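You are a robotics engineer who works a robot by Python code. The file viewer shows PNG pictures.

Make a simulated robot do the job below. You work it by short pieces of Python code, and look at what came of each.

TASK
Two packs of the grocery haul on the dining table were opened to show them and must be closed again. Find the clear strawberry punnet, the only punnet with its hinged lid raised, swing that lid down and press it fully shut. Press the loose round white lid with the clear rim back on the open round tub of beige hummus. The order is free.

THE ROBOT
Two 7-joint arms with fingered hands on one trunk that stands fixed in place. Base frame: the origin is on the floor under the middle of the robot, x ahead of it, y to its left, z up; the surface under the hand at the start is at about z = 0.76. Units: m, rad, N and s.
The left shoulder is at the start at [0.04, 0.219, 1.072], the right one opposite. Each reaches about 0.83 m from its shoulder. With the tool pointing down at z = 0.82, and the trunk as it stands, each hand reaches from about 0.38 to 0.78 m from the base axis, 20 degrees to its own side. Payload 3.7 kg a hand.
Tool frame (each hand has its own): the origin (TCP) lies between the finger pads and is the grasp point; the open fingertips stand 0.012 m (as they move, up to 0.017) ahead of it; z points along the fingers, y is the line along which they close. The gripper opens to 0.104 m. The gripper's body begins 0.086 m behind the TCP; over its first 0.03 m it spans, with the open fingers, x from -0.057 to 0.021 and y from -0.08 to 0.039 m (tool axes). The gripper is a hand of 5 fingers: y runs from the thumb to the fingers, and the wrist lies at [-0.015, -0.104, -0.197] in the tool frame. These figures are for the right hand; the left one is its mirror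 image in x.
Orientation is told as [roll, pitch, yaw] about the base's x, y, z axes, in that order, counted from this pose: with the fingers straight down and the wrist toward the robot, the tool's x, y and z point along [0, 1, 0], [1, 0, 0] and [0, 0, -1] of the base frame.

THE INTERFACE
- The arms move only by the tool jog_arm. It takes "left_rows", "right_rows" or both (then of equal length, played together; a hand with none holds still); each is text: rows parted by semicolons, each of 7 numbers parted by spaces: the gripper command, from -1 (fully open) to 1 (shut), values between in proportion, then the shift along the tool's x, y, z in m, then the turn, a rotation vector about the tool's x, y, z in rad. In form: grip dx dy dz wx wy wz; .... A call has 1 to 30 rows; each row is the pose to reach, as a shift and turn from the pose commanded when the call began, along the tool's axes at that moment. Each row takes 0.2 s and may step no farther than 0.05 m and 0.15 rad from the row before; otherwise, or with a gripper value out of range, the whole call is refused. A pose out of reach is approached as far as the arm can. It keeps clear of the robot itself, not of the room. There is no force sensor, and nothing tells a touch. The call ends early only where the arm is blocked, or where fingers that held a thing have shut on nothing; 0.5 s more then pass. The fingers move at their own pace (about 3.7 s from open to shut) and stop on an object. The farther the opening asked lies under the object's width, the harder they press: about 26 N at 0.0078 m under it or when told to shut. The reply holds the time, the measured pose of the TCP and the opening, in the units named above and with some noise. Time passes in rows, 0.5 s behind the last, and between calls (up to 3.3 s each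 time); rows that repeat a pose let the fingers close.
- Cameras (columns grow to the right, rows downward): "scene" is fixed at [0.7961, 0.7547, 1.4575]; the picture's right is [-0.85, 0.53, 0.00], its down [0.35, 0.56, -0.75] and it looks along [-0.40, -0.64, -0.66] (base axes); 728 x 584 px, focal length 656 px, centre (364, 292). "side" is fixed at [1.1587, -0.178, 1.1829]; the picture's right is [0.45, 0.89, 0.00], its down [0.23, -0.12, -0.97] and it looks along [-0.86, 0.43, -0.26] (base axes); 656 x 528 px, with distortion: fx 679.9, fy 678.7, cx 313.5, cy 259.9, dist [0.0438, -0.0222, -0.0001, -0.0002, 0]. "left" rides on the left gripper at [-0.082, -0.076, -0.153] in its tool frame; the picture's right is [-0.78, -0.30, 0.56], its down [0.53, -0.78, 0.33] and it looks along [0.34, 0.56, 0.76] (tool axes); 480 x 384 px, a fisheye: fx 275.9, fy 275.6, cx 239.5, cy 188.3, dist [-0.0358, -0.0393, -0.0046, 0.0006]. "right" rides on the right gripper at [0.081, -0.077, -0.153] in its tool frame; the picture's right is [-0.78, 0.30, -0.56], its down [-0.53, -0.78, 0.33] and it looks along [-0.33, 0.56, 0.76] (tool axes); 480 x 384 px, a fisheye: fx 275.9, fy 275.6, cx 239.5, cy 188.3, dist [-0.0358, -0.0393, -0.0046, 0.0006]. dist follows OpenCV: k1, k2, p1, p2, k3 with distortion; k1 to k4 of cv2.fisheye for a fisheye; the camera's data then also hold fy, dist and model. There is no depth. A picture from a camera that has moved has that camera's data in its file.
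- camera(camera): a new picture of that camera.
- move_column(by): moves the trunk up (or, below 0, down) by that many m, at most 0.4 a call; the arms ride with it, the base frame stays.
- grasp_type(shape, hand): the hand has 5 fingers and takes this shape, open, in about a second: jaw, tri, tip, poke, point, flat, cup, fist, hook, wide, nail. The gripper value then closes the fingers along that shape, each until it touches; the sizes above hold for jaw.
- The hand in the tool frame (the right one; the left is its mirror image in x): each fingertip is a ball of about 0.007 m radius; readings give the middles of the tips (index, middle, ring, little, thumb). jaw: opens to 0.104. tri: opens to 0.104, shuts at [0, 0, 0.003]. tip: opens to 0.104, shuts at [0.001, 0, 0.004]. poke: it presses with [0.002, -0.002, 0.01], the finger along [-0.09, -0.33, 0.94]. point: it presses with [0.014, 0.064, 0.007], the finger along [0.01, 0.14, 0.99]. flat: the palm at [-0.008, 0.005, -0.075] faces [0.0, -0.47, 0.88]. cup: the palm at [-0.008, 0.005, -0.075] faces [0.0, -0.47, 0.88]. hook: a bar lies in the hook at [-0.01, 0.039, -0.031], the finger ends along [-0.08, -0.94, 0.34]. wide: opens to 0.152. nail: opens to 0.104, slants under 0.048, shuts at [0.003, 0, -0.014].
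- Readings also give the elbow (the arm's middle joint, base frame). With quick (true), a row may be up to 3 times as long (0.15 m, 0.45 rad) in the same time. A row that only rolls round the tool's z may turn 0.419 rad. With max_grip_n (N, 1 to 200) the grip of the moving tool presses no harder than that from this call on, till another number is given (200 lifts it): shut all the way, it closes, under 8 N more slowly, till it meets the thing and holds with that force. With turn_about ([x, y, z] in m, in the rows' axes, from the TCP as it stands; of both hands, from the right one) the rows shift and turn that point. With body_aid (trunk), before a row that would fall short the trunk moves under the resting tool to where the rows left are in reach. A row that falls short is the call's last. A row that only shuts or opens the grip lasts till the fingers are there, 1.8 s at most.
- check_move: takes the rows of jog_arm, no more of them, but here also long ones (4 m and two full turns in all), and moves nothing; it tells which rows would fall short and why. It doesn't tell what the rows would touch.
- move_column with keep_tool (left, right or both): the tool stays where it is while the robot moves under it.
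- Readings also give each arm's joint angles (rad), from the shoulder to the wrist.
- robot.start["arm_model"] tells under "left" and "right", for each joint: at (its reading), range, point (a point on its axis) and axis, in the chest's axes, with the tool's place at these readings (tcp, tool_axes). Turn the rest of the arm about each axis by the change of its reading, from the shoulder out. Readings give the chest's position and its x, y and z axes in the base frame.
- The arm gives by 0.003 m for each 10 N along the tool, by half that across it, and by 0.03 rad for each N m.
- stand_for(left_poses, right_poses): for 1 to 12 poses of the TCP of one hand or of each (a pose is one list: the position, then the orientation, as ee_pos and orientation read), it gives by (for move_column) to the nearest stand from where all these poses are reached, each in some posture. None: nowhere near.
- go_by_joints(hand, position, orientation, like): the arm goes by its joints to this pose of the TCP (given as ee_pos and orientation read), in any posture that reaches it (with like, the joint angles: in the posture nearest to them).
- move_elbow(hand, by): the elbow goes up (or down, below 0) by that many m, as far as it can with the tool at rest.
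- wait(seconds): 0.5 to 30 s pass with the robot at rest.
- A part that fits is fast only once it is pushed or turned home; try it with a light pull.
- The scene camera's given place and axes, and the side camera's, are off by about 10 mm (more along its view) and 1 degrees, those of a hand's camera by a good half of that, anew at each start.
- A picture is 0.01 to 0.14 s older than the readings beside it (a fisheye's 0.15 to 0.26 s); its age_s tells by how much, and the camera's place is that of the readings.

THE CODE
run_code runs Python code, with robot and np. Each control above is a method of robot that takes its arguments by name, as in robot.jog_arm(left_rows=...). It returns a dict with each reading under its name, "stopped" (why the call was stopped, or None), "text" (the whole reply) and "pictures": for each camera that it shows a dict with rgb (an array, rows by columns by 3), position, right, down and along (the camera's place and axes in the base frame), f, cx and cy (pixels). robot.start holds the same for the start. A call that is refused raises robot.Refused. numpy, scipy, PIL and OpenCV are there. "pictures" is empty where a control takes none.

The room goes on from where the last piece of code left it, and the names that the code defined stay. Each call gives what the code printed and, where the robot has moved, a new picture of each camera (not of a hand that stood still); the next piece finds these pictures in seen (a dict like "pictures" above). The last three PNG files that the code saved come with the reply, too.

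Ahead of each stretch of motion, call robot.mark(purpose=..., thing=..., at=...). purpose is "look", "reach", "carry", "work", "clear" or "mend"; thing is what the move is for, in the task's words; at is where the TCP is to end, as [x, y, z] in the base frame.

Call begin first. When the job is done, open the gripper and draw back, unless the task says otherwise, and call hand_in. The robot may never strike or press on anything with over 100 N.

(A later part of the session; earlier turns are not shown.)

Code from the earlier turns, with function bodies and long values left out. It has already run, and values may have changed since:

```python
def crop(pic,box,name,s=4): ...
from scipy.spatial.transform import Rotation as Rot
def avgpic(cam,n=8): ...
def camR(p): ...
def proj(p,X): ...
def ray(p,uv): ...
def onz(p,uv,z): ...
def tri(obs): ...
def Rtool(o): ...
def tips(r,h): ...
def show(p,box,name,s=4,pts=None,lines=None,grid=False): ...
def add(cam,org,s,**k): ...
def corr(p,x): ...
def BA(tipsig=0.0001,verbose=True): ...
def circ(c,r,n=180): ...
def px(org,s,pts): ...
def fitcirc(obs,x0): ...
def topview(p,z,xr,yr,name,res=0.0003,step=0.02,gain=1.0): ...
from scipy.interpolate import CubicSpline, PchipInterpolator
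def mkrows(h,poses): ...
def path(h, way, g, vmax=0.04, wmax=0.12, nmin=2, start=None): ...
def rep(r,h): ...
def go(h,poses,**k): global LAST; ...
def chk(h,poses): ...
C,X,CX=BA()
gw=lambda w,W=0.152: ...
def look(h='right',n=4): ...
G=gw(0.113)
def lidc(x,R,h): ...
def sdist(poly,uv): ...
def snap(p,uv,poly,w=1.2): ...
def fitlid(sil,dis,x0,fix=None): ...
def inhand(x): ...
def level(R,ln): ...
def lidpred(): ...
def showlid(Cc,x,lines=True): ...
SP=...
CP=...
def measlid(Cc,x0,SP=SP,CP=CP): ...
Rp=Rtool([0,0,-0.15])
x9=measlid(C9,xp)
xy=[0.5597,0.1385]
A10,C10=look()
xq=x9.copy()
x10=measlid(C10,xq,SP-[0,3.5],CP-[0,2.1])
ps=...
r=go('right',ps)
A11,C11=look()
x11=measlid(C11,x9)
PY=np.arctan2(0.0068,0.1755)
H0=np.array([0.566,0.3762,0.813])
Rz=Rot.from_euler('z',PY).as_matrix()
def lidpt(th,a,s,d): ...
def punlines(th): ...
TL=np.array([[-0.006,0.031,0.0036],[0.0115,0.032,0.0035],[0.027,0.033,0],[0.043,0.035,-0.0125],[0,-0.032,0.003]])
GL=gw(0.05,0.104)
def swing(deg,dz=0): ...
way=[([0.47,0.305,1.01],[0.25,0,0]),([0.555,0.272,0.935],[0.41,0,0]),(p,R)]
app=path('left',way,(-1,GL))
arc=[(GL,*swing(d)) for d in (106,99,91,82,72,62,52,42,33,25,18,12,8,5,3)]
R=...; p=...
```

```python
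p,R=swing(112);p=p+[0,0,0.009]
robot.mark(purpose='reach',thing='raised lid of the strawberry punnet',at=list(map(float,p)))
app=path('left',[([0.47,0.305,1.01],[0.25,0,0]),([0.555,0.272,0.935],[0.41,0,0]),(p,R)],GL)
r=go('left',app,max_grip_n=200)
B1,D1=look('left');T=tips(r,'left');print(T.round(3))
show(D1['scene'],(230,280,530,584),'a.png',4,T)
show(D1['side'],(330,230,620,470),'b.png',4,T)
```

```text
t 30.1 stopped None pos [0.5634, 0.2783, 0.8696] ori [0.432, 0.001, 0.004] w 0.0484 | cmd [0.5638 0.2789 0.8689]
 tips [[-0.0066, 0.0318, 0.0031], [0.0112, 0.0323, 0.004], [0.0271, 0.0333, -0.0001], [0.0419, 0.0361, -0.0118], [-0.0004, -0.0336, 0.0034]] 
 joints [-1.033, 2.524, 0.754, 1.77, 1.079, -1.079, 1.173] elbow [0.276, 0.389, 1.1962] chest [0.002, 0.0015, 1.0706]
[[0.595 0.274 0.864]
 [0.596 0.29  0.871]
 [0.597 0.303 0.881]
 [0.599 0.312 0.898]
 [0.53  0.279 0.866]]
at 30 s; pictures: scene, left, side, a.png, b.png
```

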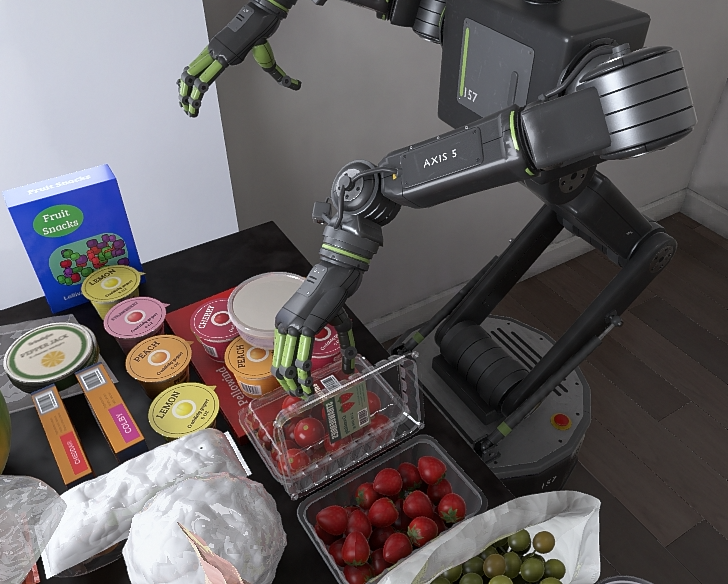

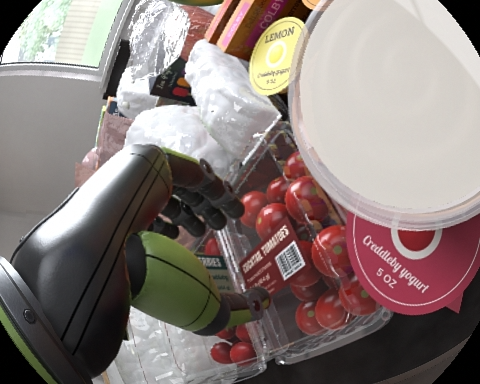

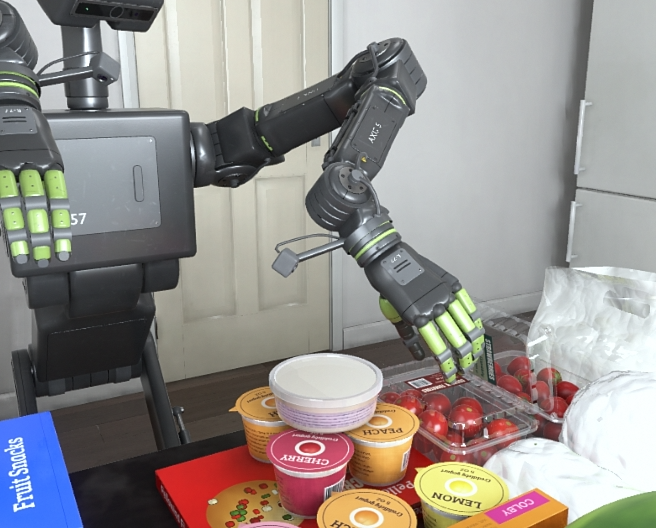

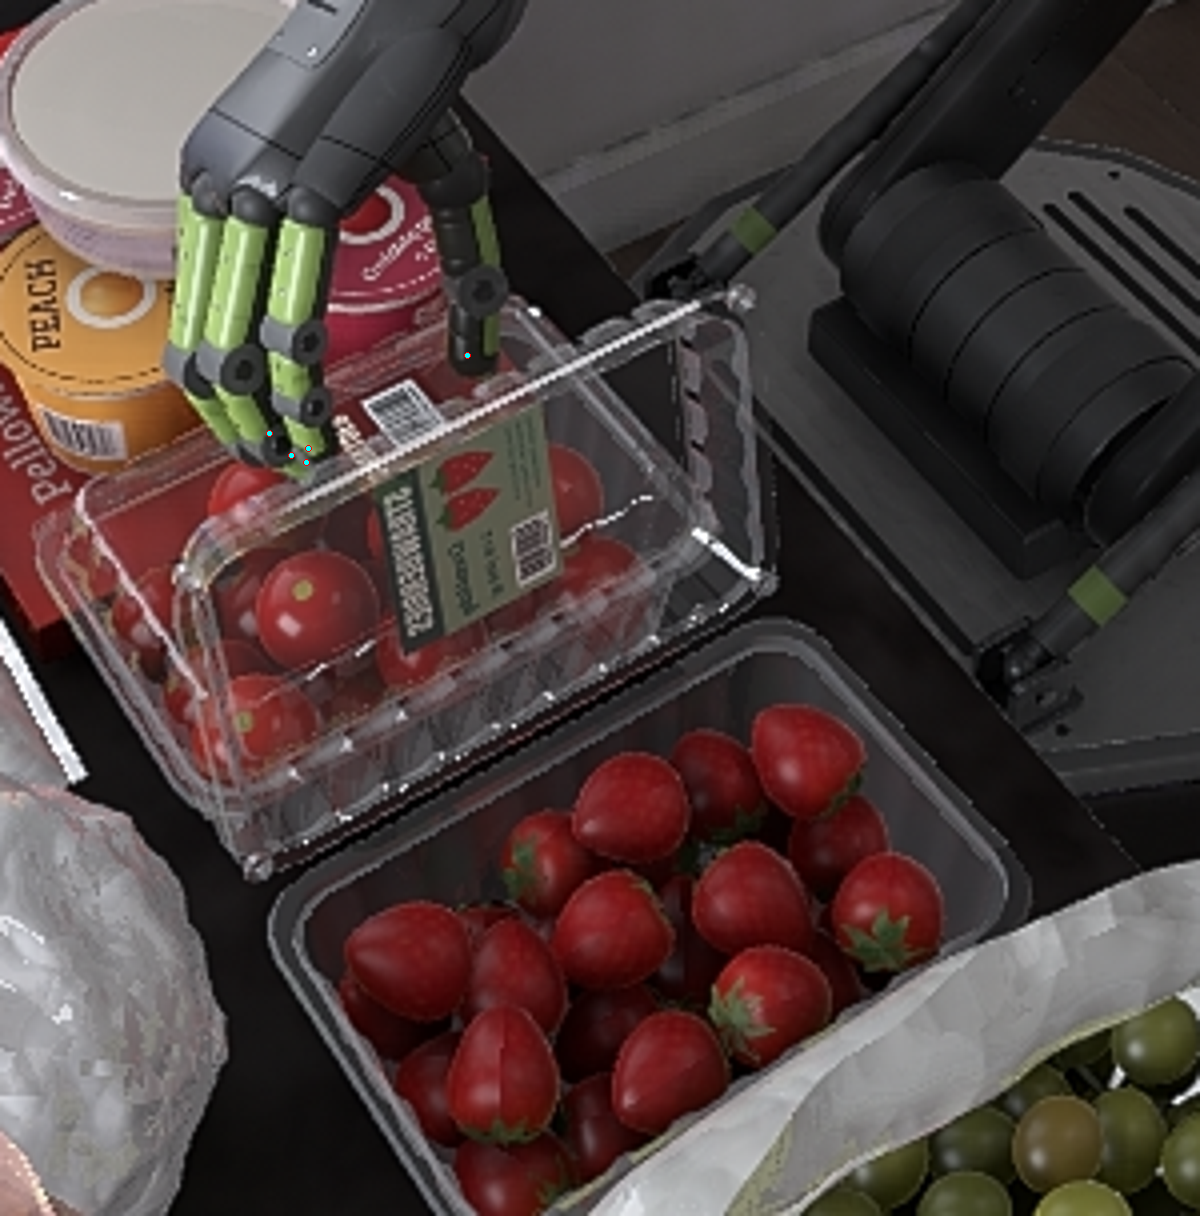

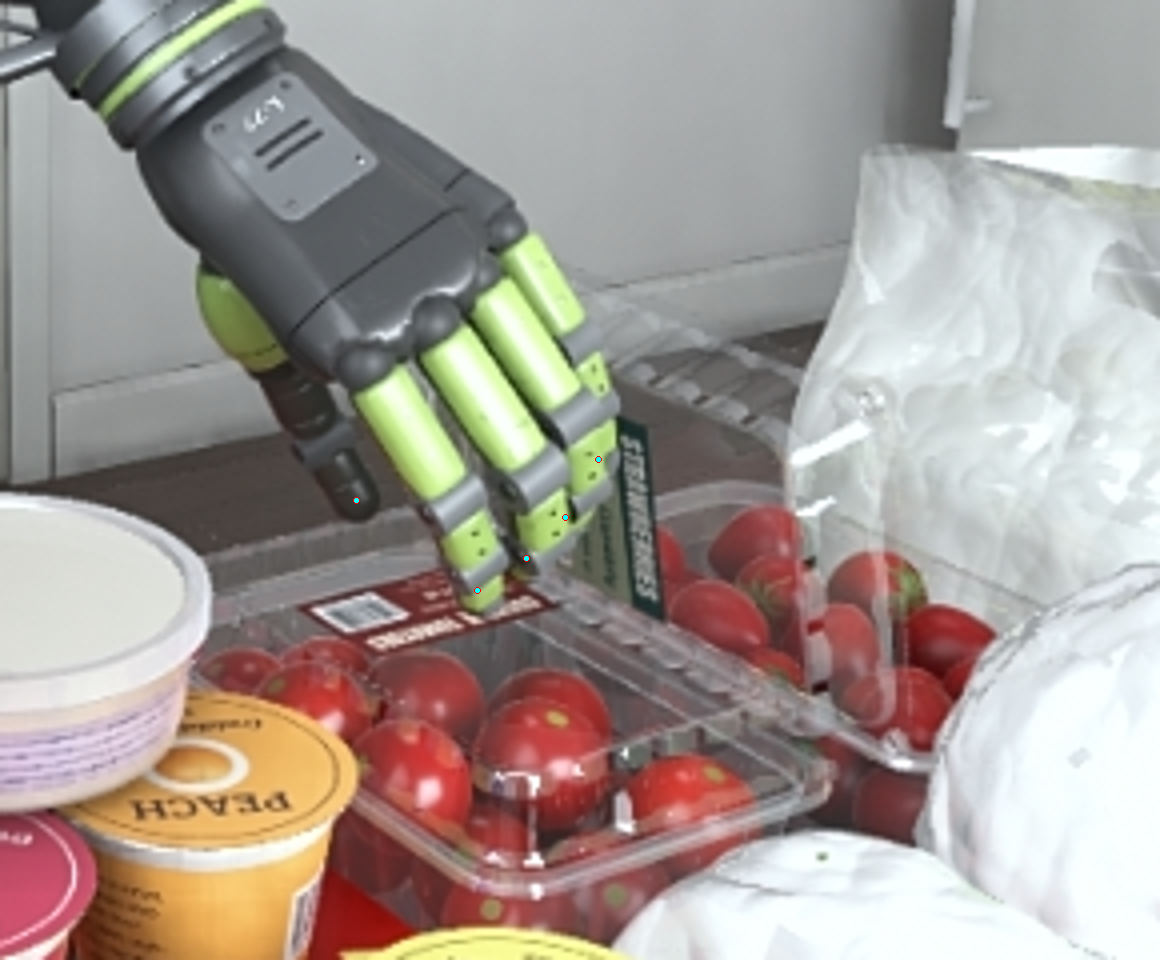

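```python
arc=[(GL,*swing(d)) for d in (104,98,91,82,72,62,52,42,33,25,18,13,10)]
c=robot.check_move(left_rows=mkrows('left',arc+[(GL,*swing(0,-0.01))]))['text'];print(c)
if c.startswith('every row'):
    robot.mark(purpose='work',thing='swing the strawberry punnet lid down',at=list(map(float,arc[-1][1])))
    r=go('left',arc)
    B2,D2=look('left');T=tips(r,'left');print(T.round(3))
    show(D2['scene'],(260,380,530,584),'a.png',5,T,punlines(np.radians(10)))
    show(D2['side'],(430,280,656,460),'b.png',5,T,punlines(np.radians(10)))
    show(D2['left'],(120,100,400,384),'c.png',4,T)
```

```text
every row is in reach
left fingertips at the last pose, as now bent (base frame): [[0.588, 0.453, 0.835], [0.588, 0.469, 0.838], [0.589, 0.485, 0.844], [0.591, 0.498, 0.858], [0.523, 0.458, 0.837]]
t 33.1 stopped None pos [0.5565, 0.4466, 0.8606] ori [0.166, 0.001, -0.004] w 0.0484 | cmd [0.5572 0.4487 0.8612]
 tips [[-0.0066, 0.0318, 0.0031], [0.0112, 0.0323, 0.004], [0.0271, 0.0333, -0.0001], [0.0419, 0.0361, -0.0118], [-0.0004, -0.0336, 0.0034]] 
 joints [-0.925, 2.075, 0.616, 1.567, 1.388, -0.682, 0.546] elbow [0.1786, 0.4909, 1.1577] chest [0.0022, 0.0019, 1.0702]
[[0.588 0.44  0.856]
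 [0.589 0.458 0.858]
 [0.59  0.473 0.865]
 [0.593 0.486 0.879]
 [0.523 0.447 0.857]]
at 33 s; pictures: scene, left, side, a.png, b.png, c.png
```

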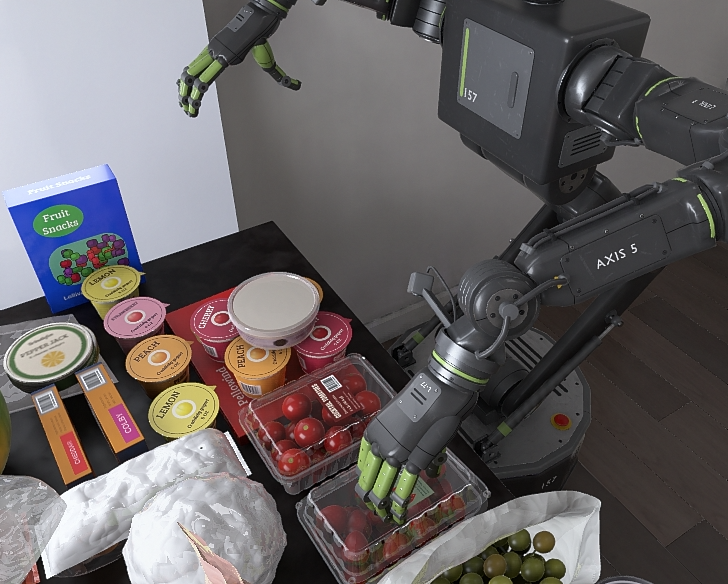

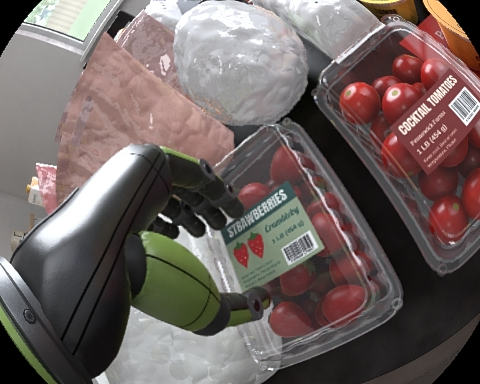

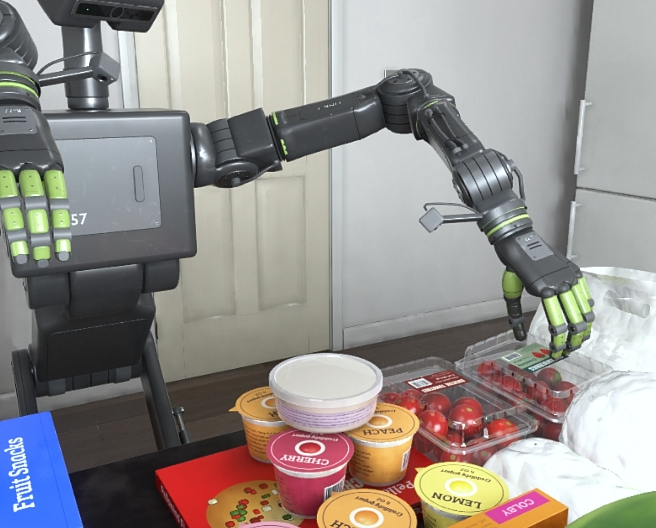

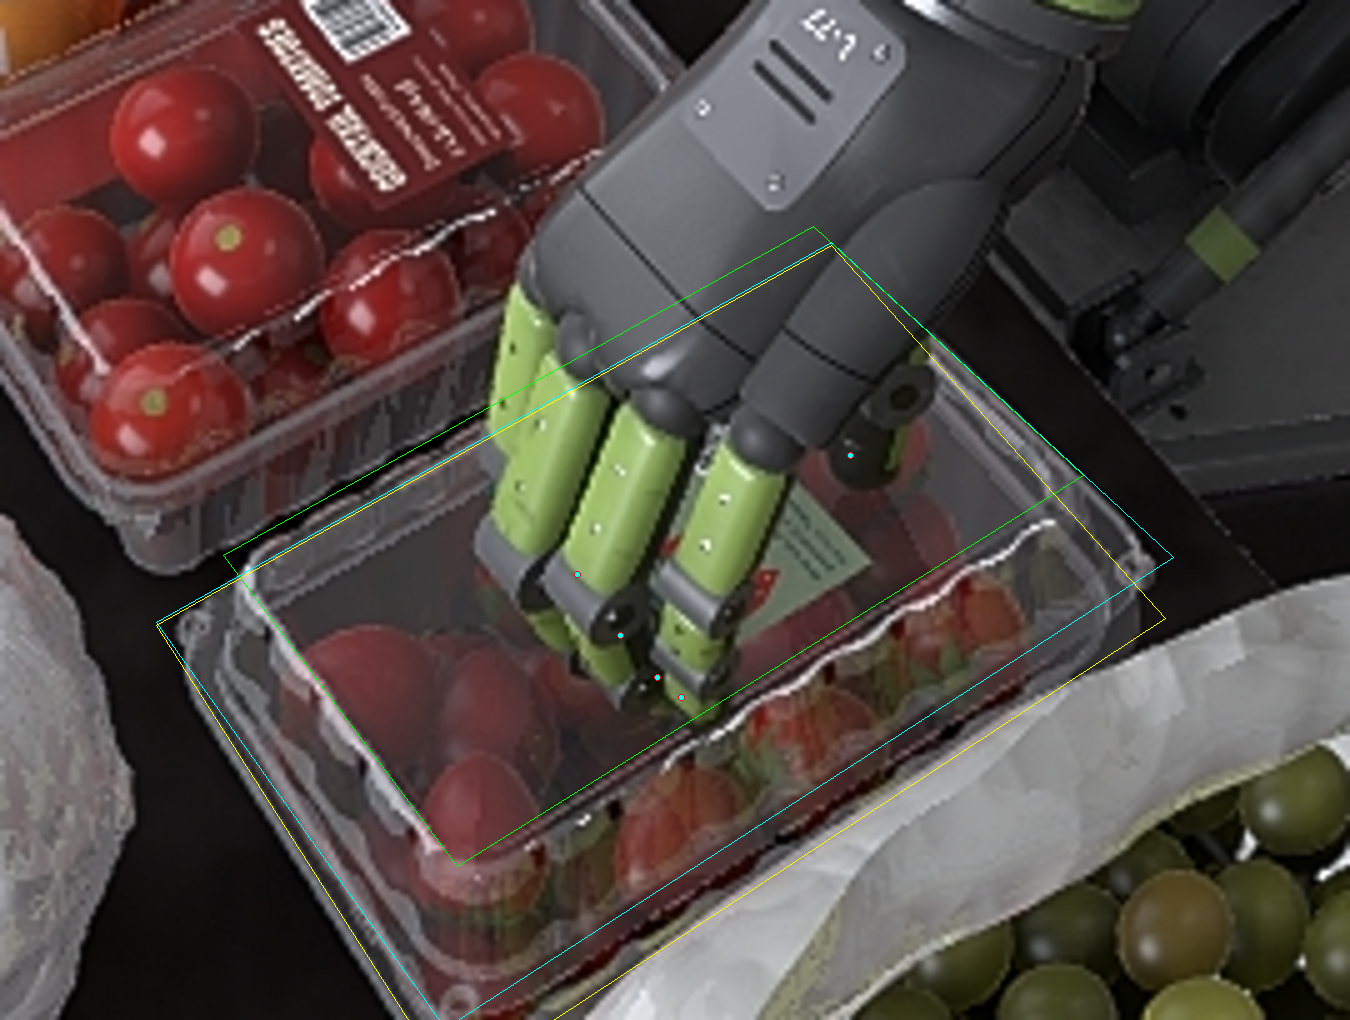

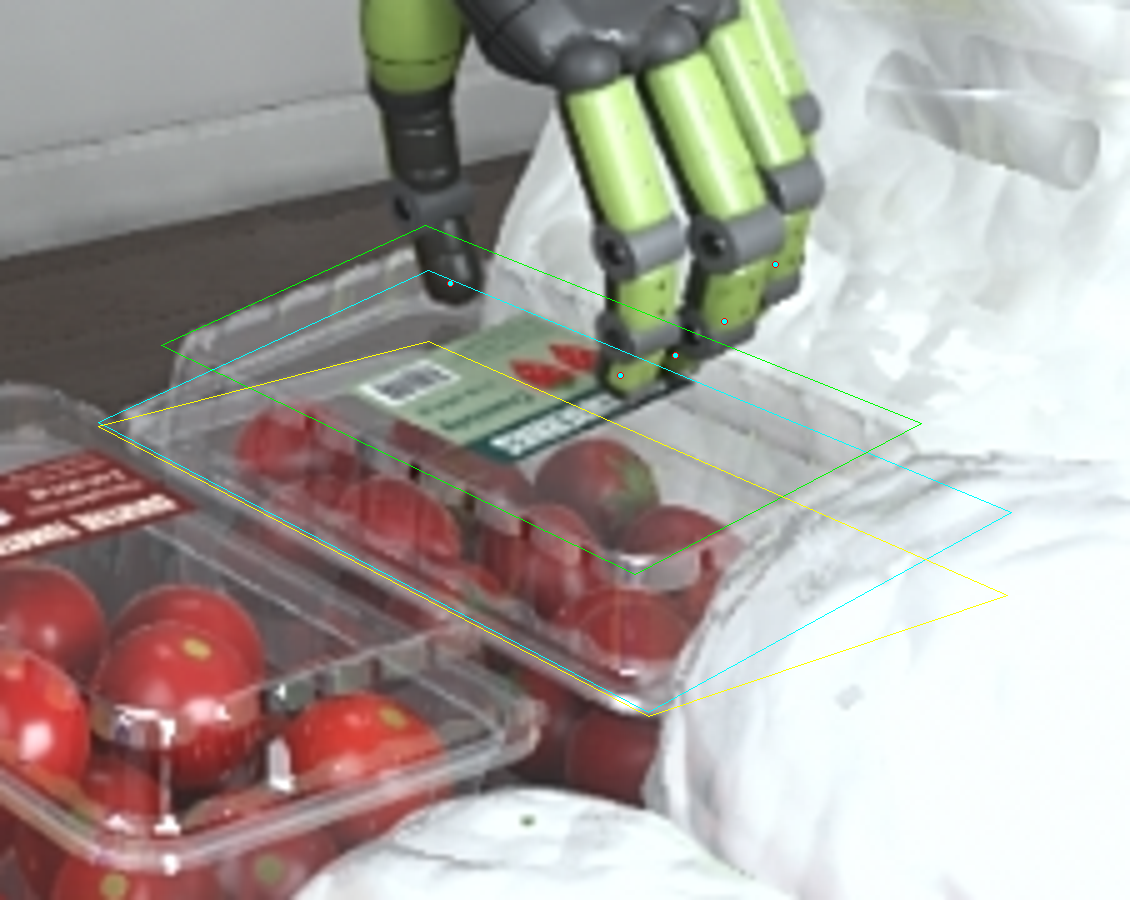

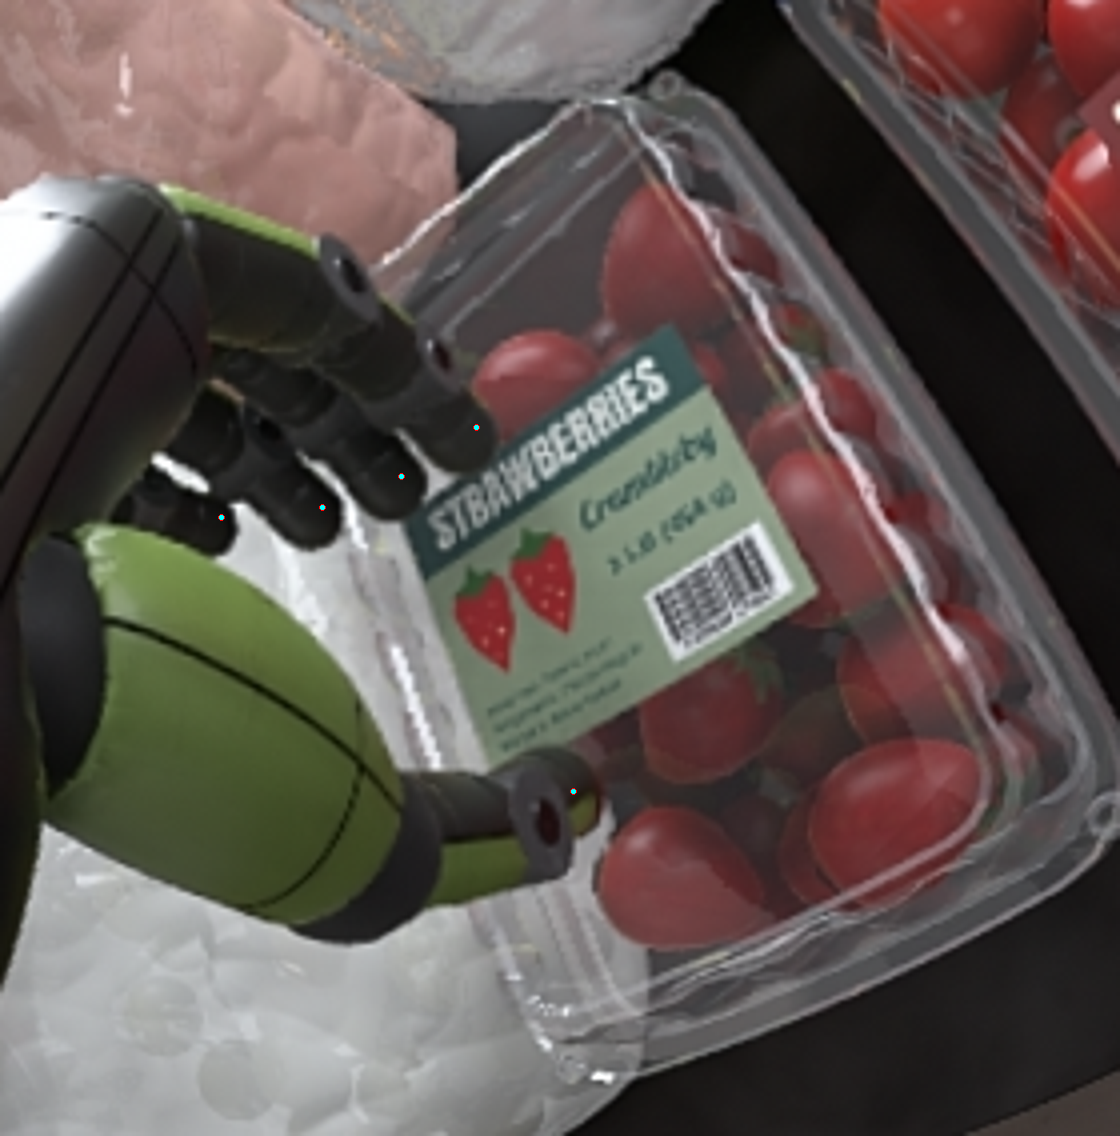

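```python
pe,Re=swing(0);pe=pe+[0,-0.002,0]
robot.mark(purpose='work',thing='press the strawberry punnet lid shut',at=list(map(float,pe-[0,0,0.007])))
r=go('left',[(GL,*swing(6)),(GL,pe+[0,-0.001,0.003],Re),(GL,pe-[0,0,0.001],Re),(GL,pe-[0,0,0.004],Re),(GL,pe-[0,0,0.007],Re)])
B3,D3=look('left');T=tips(r,'left');print(T.round(4))
show(D3['scene'],(260,380,530,584),'a.png',5)
show(D3['side'],(430,280,656,460),'b.png',5,T,punlines(np.radians(0)))
show(D3['left'],(140,100,420,384),'c.png',4,T)
```

```text
t 34.6 stopped None pos [0.5594, 0.4565, 0.8515] ori [0.139, -0.003, -0.002] w 0.0494 | cmd [0.5568 0.4575 0.8419]
 tips [[-0.006, 0.0297, 0.003], [0.0112, 0.0323, 0.004], [0.0271, 0.0333, -0.0001], [0.0419, 0.0361, -0.0118], [-0.0004, -0.0336, 0.0034]] 
 joints [-0.925, 2.093, 0.55, 1.525, 1.459, -0.595, 0.506] elbow [0.1858, 0.4874, 1.1582] chest [0.0001, 0.0015, 1.0697]
[[0.5891 0.4509 0.8478]
 [0.5917 0.4681 0.8492]
 [0.5927 0.4833 0.8555]
 [0.5955 0.4963 0.8691]
 [0.5258 0.4566 0.848 ]]
at 35 s; pictures: scene, left, side, a.png, b.png, c.png
```

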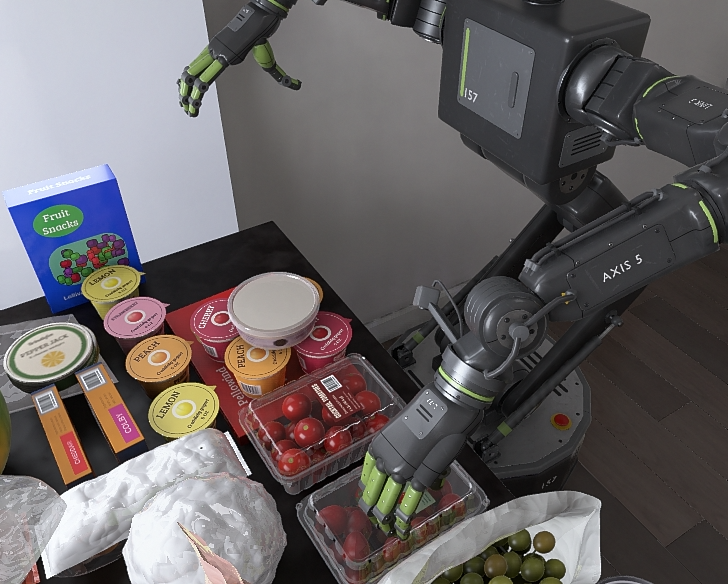

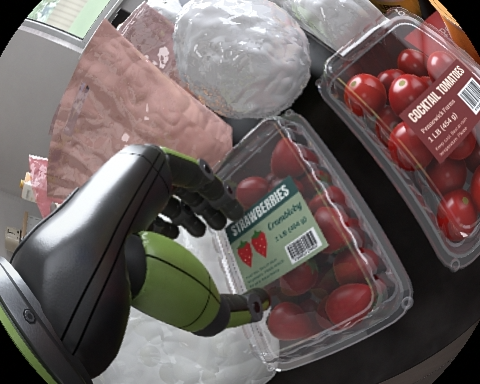

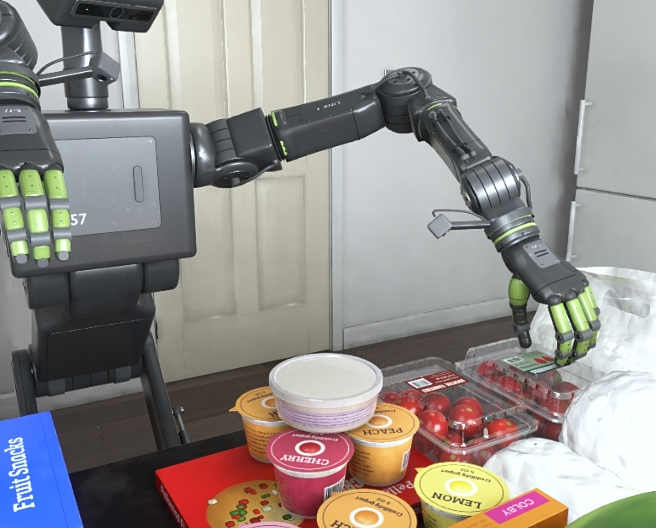

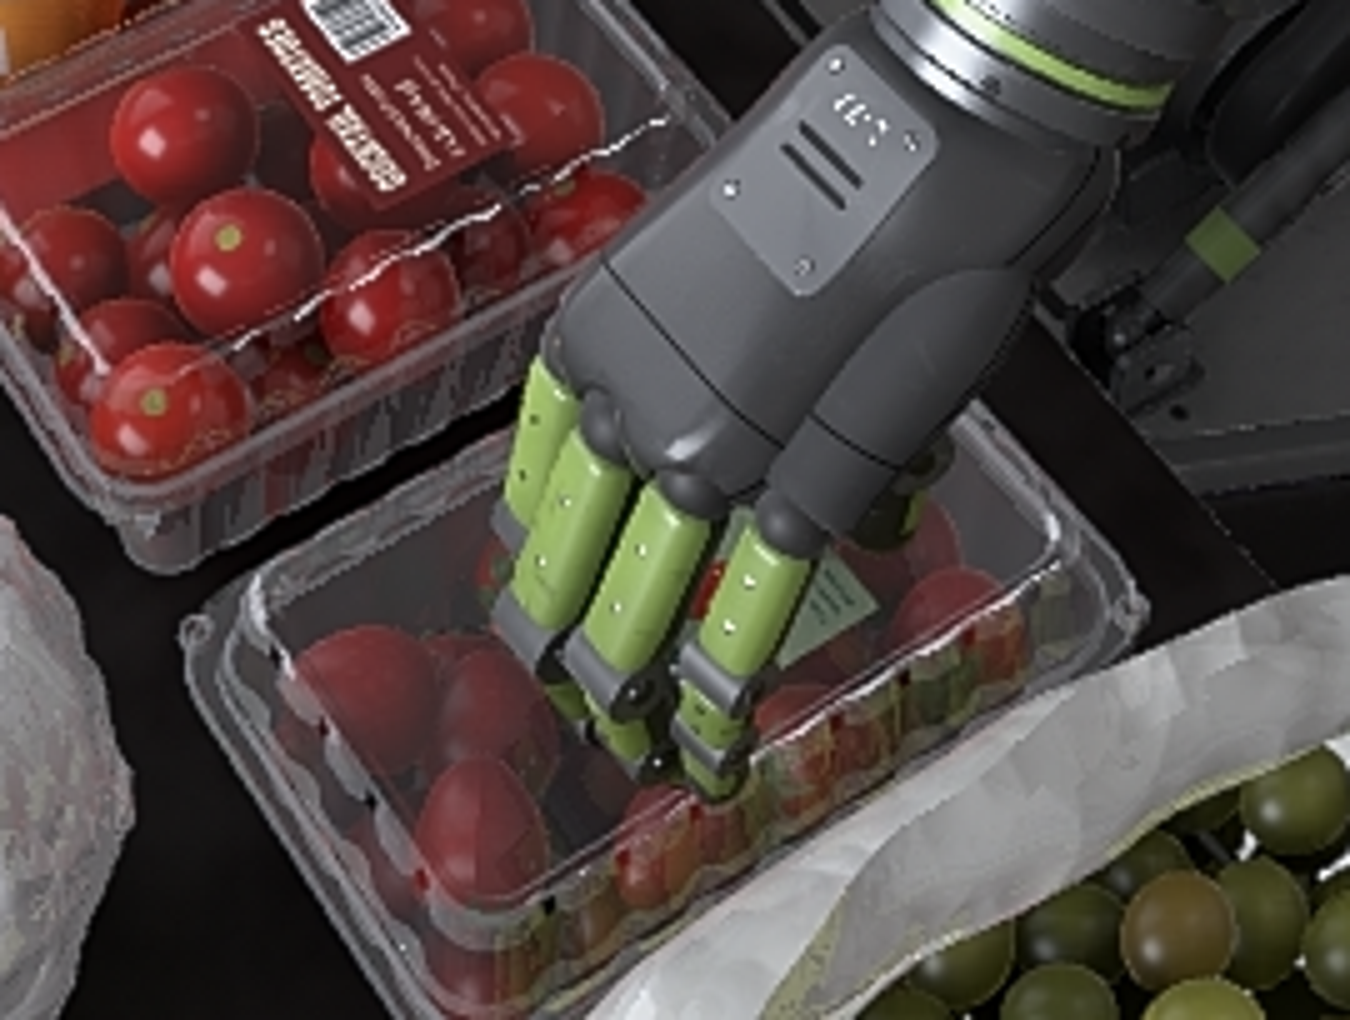

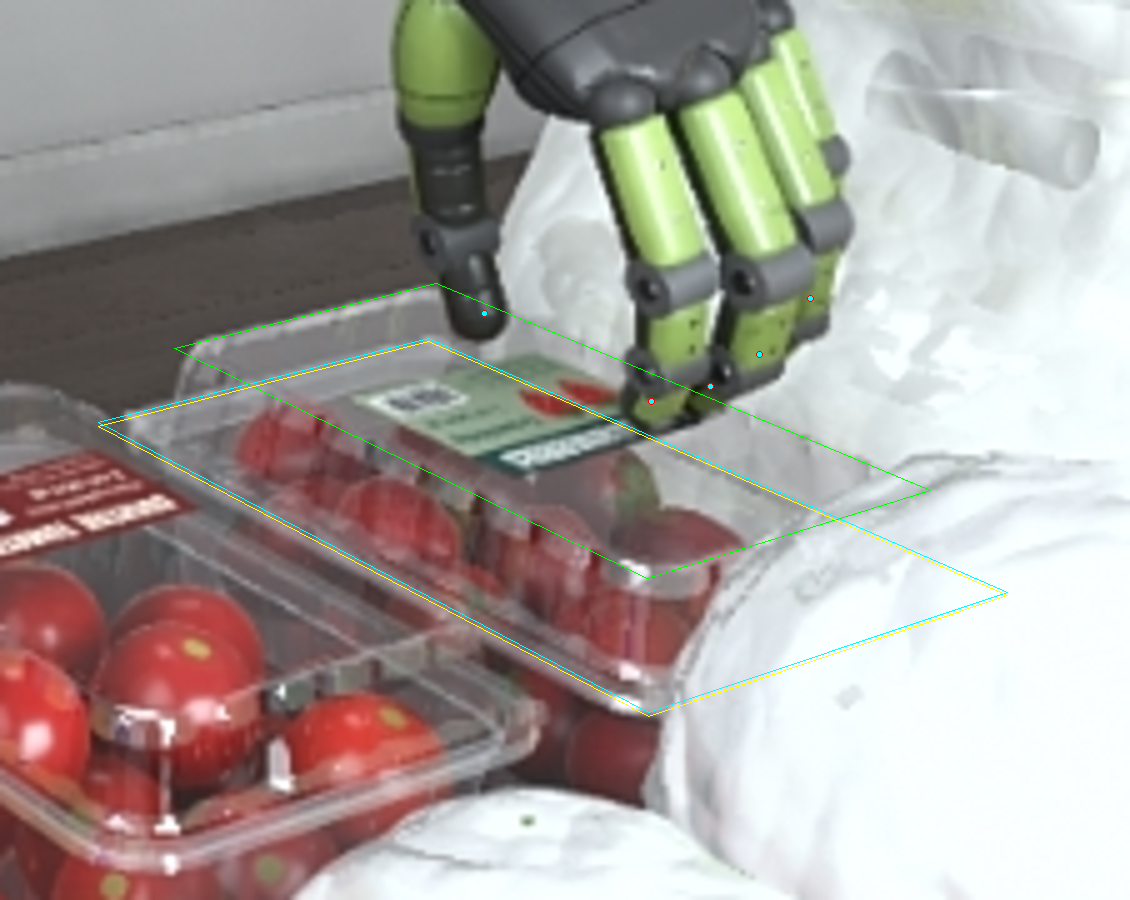

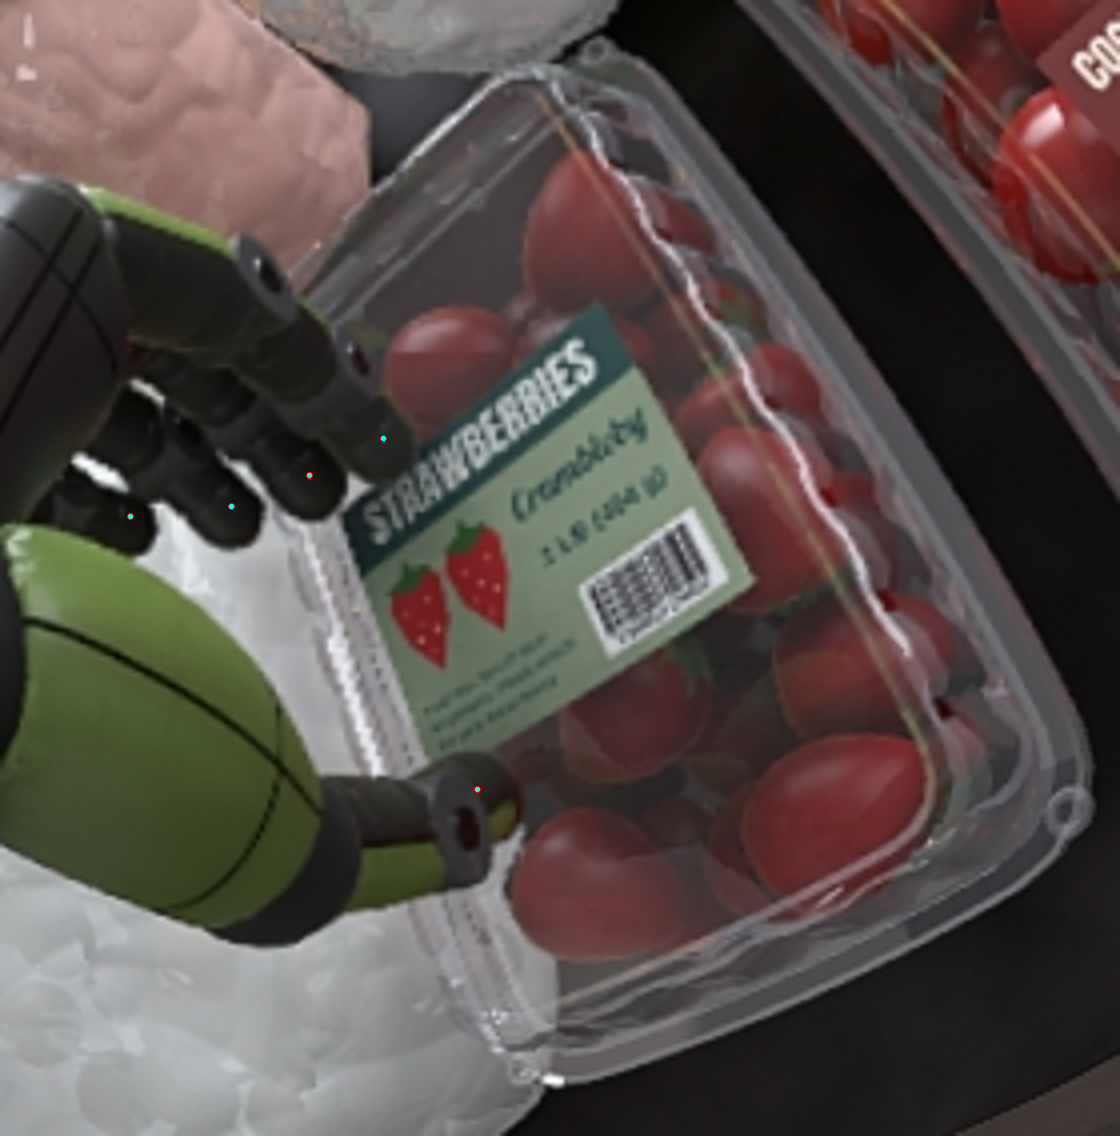

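```python
l=lambda p:(D3['left'],px((140,100),4,p));sc=lambda p:(D3['scene'],px((260,380),5,p));sd=lambda p:(D3['side'],px((430,280),5,p))
print('btn far hinge',tri([l((597,48)),sc((194,631))]))
print('btn near front',tri([l((522,1070)),sc((1135,604))]))
print('lab near hinge',tri([l((755,577)),sd((355,397))]))
print('lab far hinge',tri([l((598,302)),sd((509,477))]))
print('lab near front',tri([sc((879,607)),sd((527,354))]))
for n in ['snapN','snapF','labA','labB']:
    q=Rz.T@(X[n]-H0);th=np.radians(101);a,s,d=q[0],q[1]*np.cos(th)+q[2]*np.sin(th),-q[1]*np.sin(th)+q[2]*np.cos(th)
    print(n,np.round([a,s,d],4),lidpt(0,a,s,d).round(4))
def cropg(p,box,name,s,g=1.5):
    crop((255*(p['rgb']/255.)**(1/g)).astype(np.uint8),box,name,s)
cropg(D3['left'],(235,270,425,384),'a.png',7)
cropg(D3['scene'],(430,450,510,530),'b.png',12)
cropg(C11['scene'],(430,450,510,530),'c.png',12)
```

```text
btn far hinge (array([0.65484235, 0.38780317, 0.81708207]), [array([-0.1,  0.5]), array([-0.4, -0.3])])
btn near front (array([0.47568506, 0.49062003, 0.81872283]), [array([-0.3,  1.7]), array([-1.2,  0.5])])
lab near hinge (array([0.53554934, 0.40492583, 0.83814631]), [array([1.1, 0.1]), array([ 0.5, -0.2])])
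lab far hinge (array([0.58954969, 0.40654737, 0.83761069]), [array([2.6, 0.1]), array([ 1.3, -0.7])])
lab near front (array([0.52956842, 0.46950612, 0.83514432]), [array([ 0.1, -0.2]), array([0.2, 0.1])])
snapN [-0.0876  0.1161  0.0018] [0.474  0.4888 0.8148]
snapF [0.0881 0.116  0.0018] [0.6495 0.4956 0.8148]
labA [-0.0316  0.0935  0.0241] [0.5308 0.4684 0.8371]
labB [0.0237 0.0292 0.0247] [0.5885 0.4062 0.8377]
at 35 s; pictures: a.png, b.png, c.png
```

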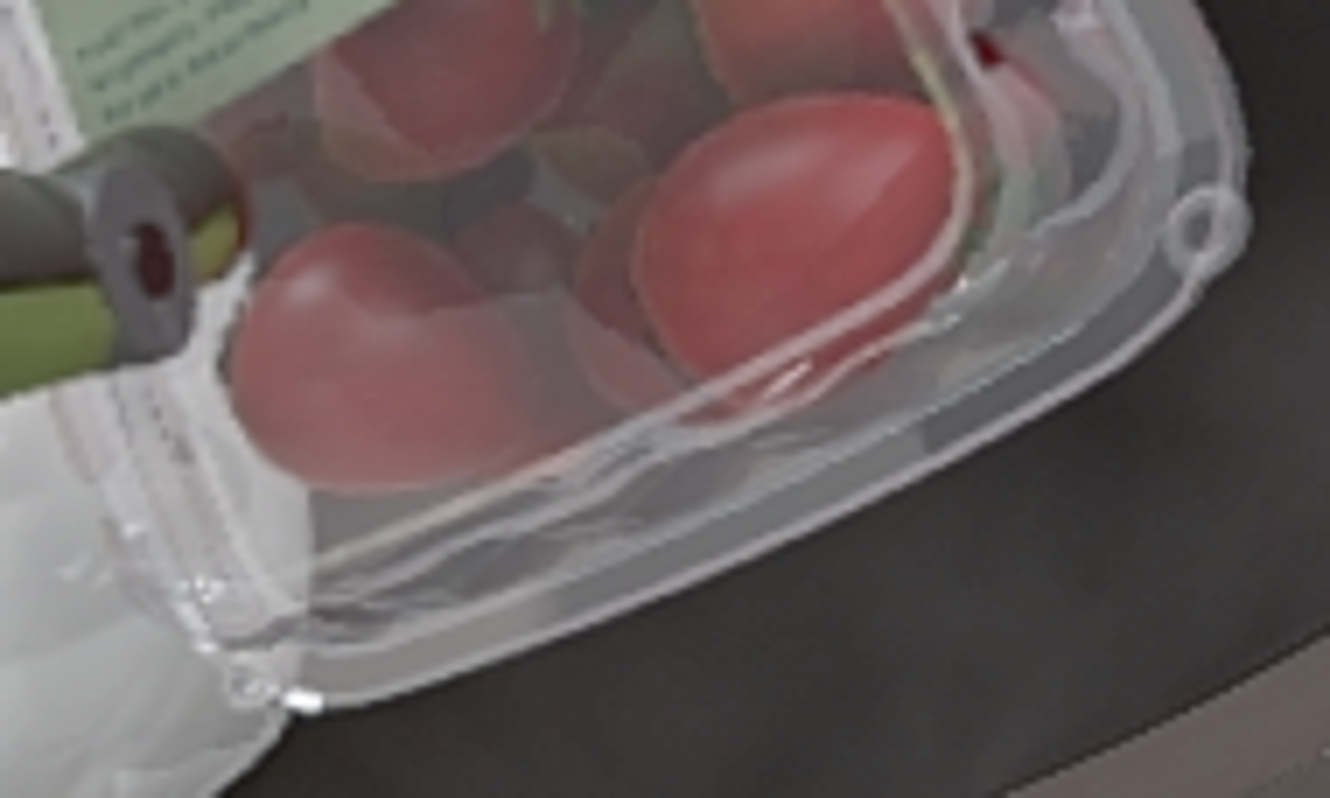

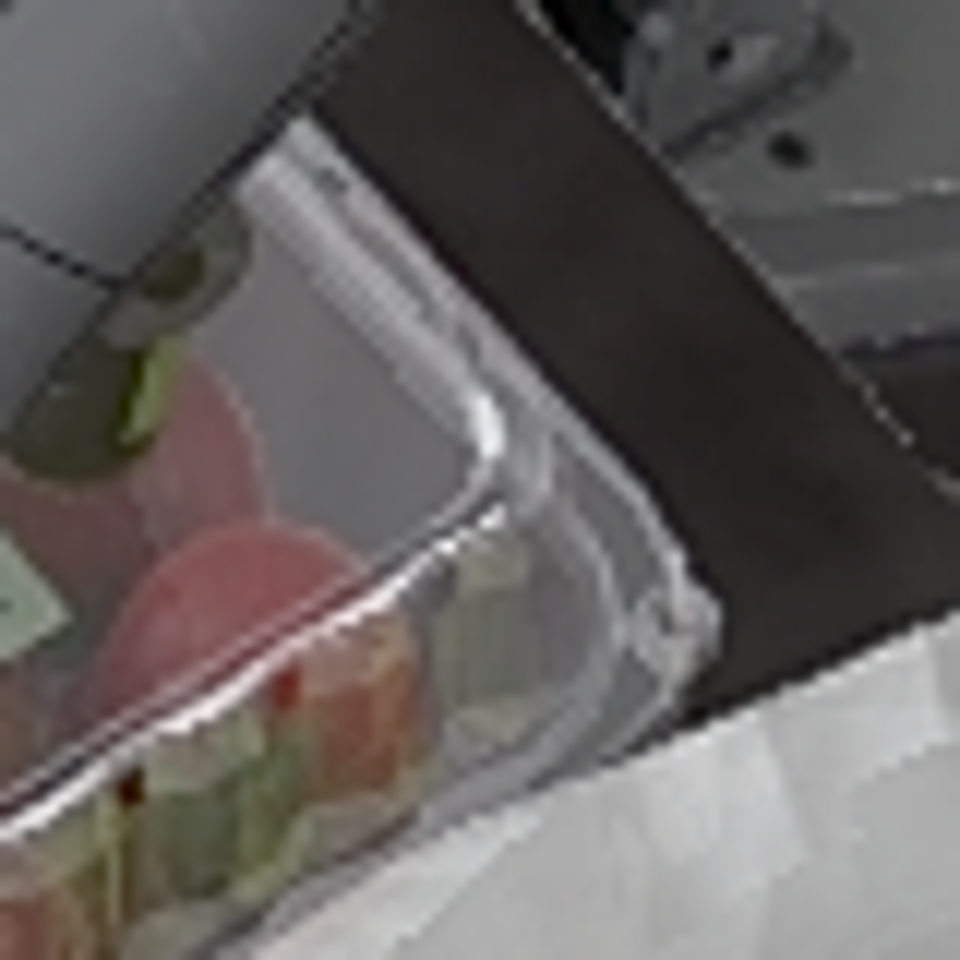

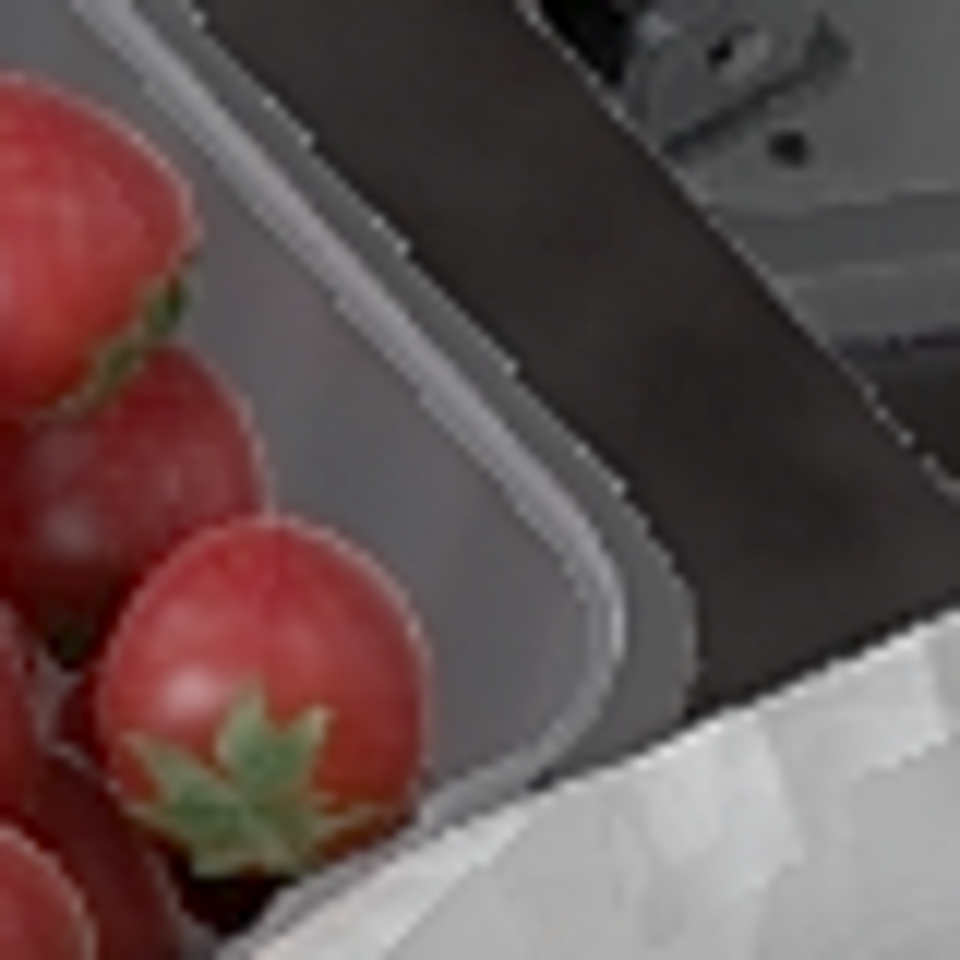

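```python
robot.mark(purpose='clear',thing='strawberry punnet',at=list(map(float,pe+[-0.005,-0.008,0.04])))
r=go('left',[(GL,pe+[0,0,0.0],Re),(GL,pe+[0,0,0.01],Re),(GL,pe+[-0.002,-0.003,0.026],Re),(GL,pe+[-0.005,-0.008,0.04],Re)])
B4,D4=look('left',6)
cropg(D4['left'],(190,100,420,384),'a.png',4)
def pair(p,q,box,name,s,g=1.3):
    im=np.hstack([x['rgb'][box[1]:box[3],box[0]:box[2]] for x in (p,q)]);cropg({'rgb':im},(0,0,im.shape[1],im.shape[0]),name,s,g)
pair(D3['scene'],D4['scene'],(420,450,510,540),'b.png',8)
pair(D3['side'],D4['side'],(440,325,590,440),'c.png',5,1)
```

```text
t 35.9 stopped None pos [0.5528, 0.4481, 0.891] ori [0.141, 0.0, -0.002] w 0.0488 | cmd [0.5518 0.4495 0.8889]
 tips [[-0.0059, 0.032, 0.0036], [0.0112, 0.0323, 0.004], [0.0271, 0.0333, -0.0001], [0.0419, 0.0361, -0.0118], [-0.0004, -0.0336, 0.0034]] 
 joints [-0.81, 2.08, 0.553, 1.569, 1.503, -0.707, 0.469] elbow [0.1723, 0.4913, 1.171] chest [0.0009, 0.0017, 1.0703]
at 36 s; pictures: scene, left, side, a.png, b.png, c.png
```

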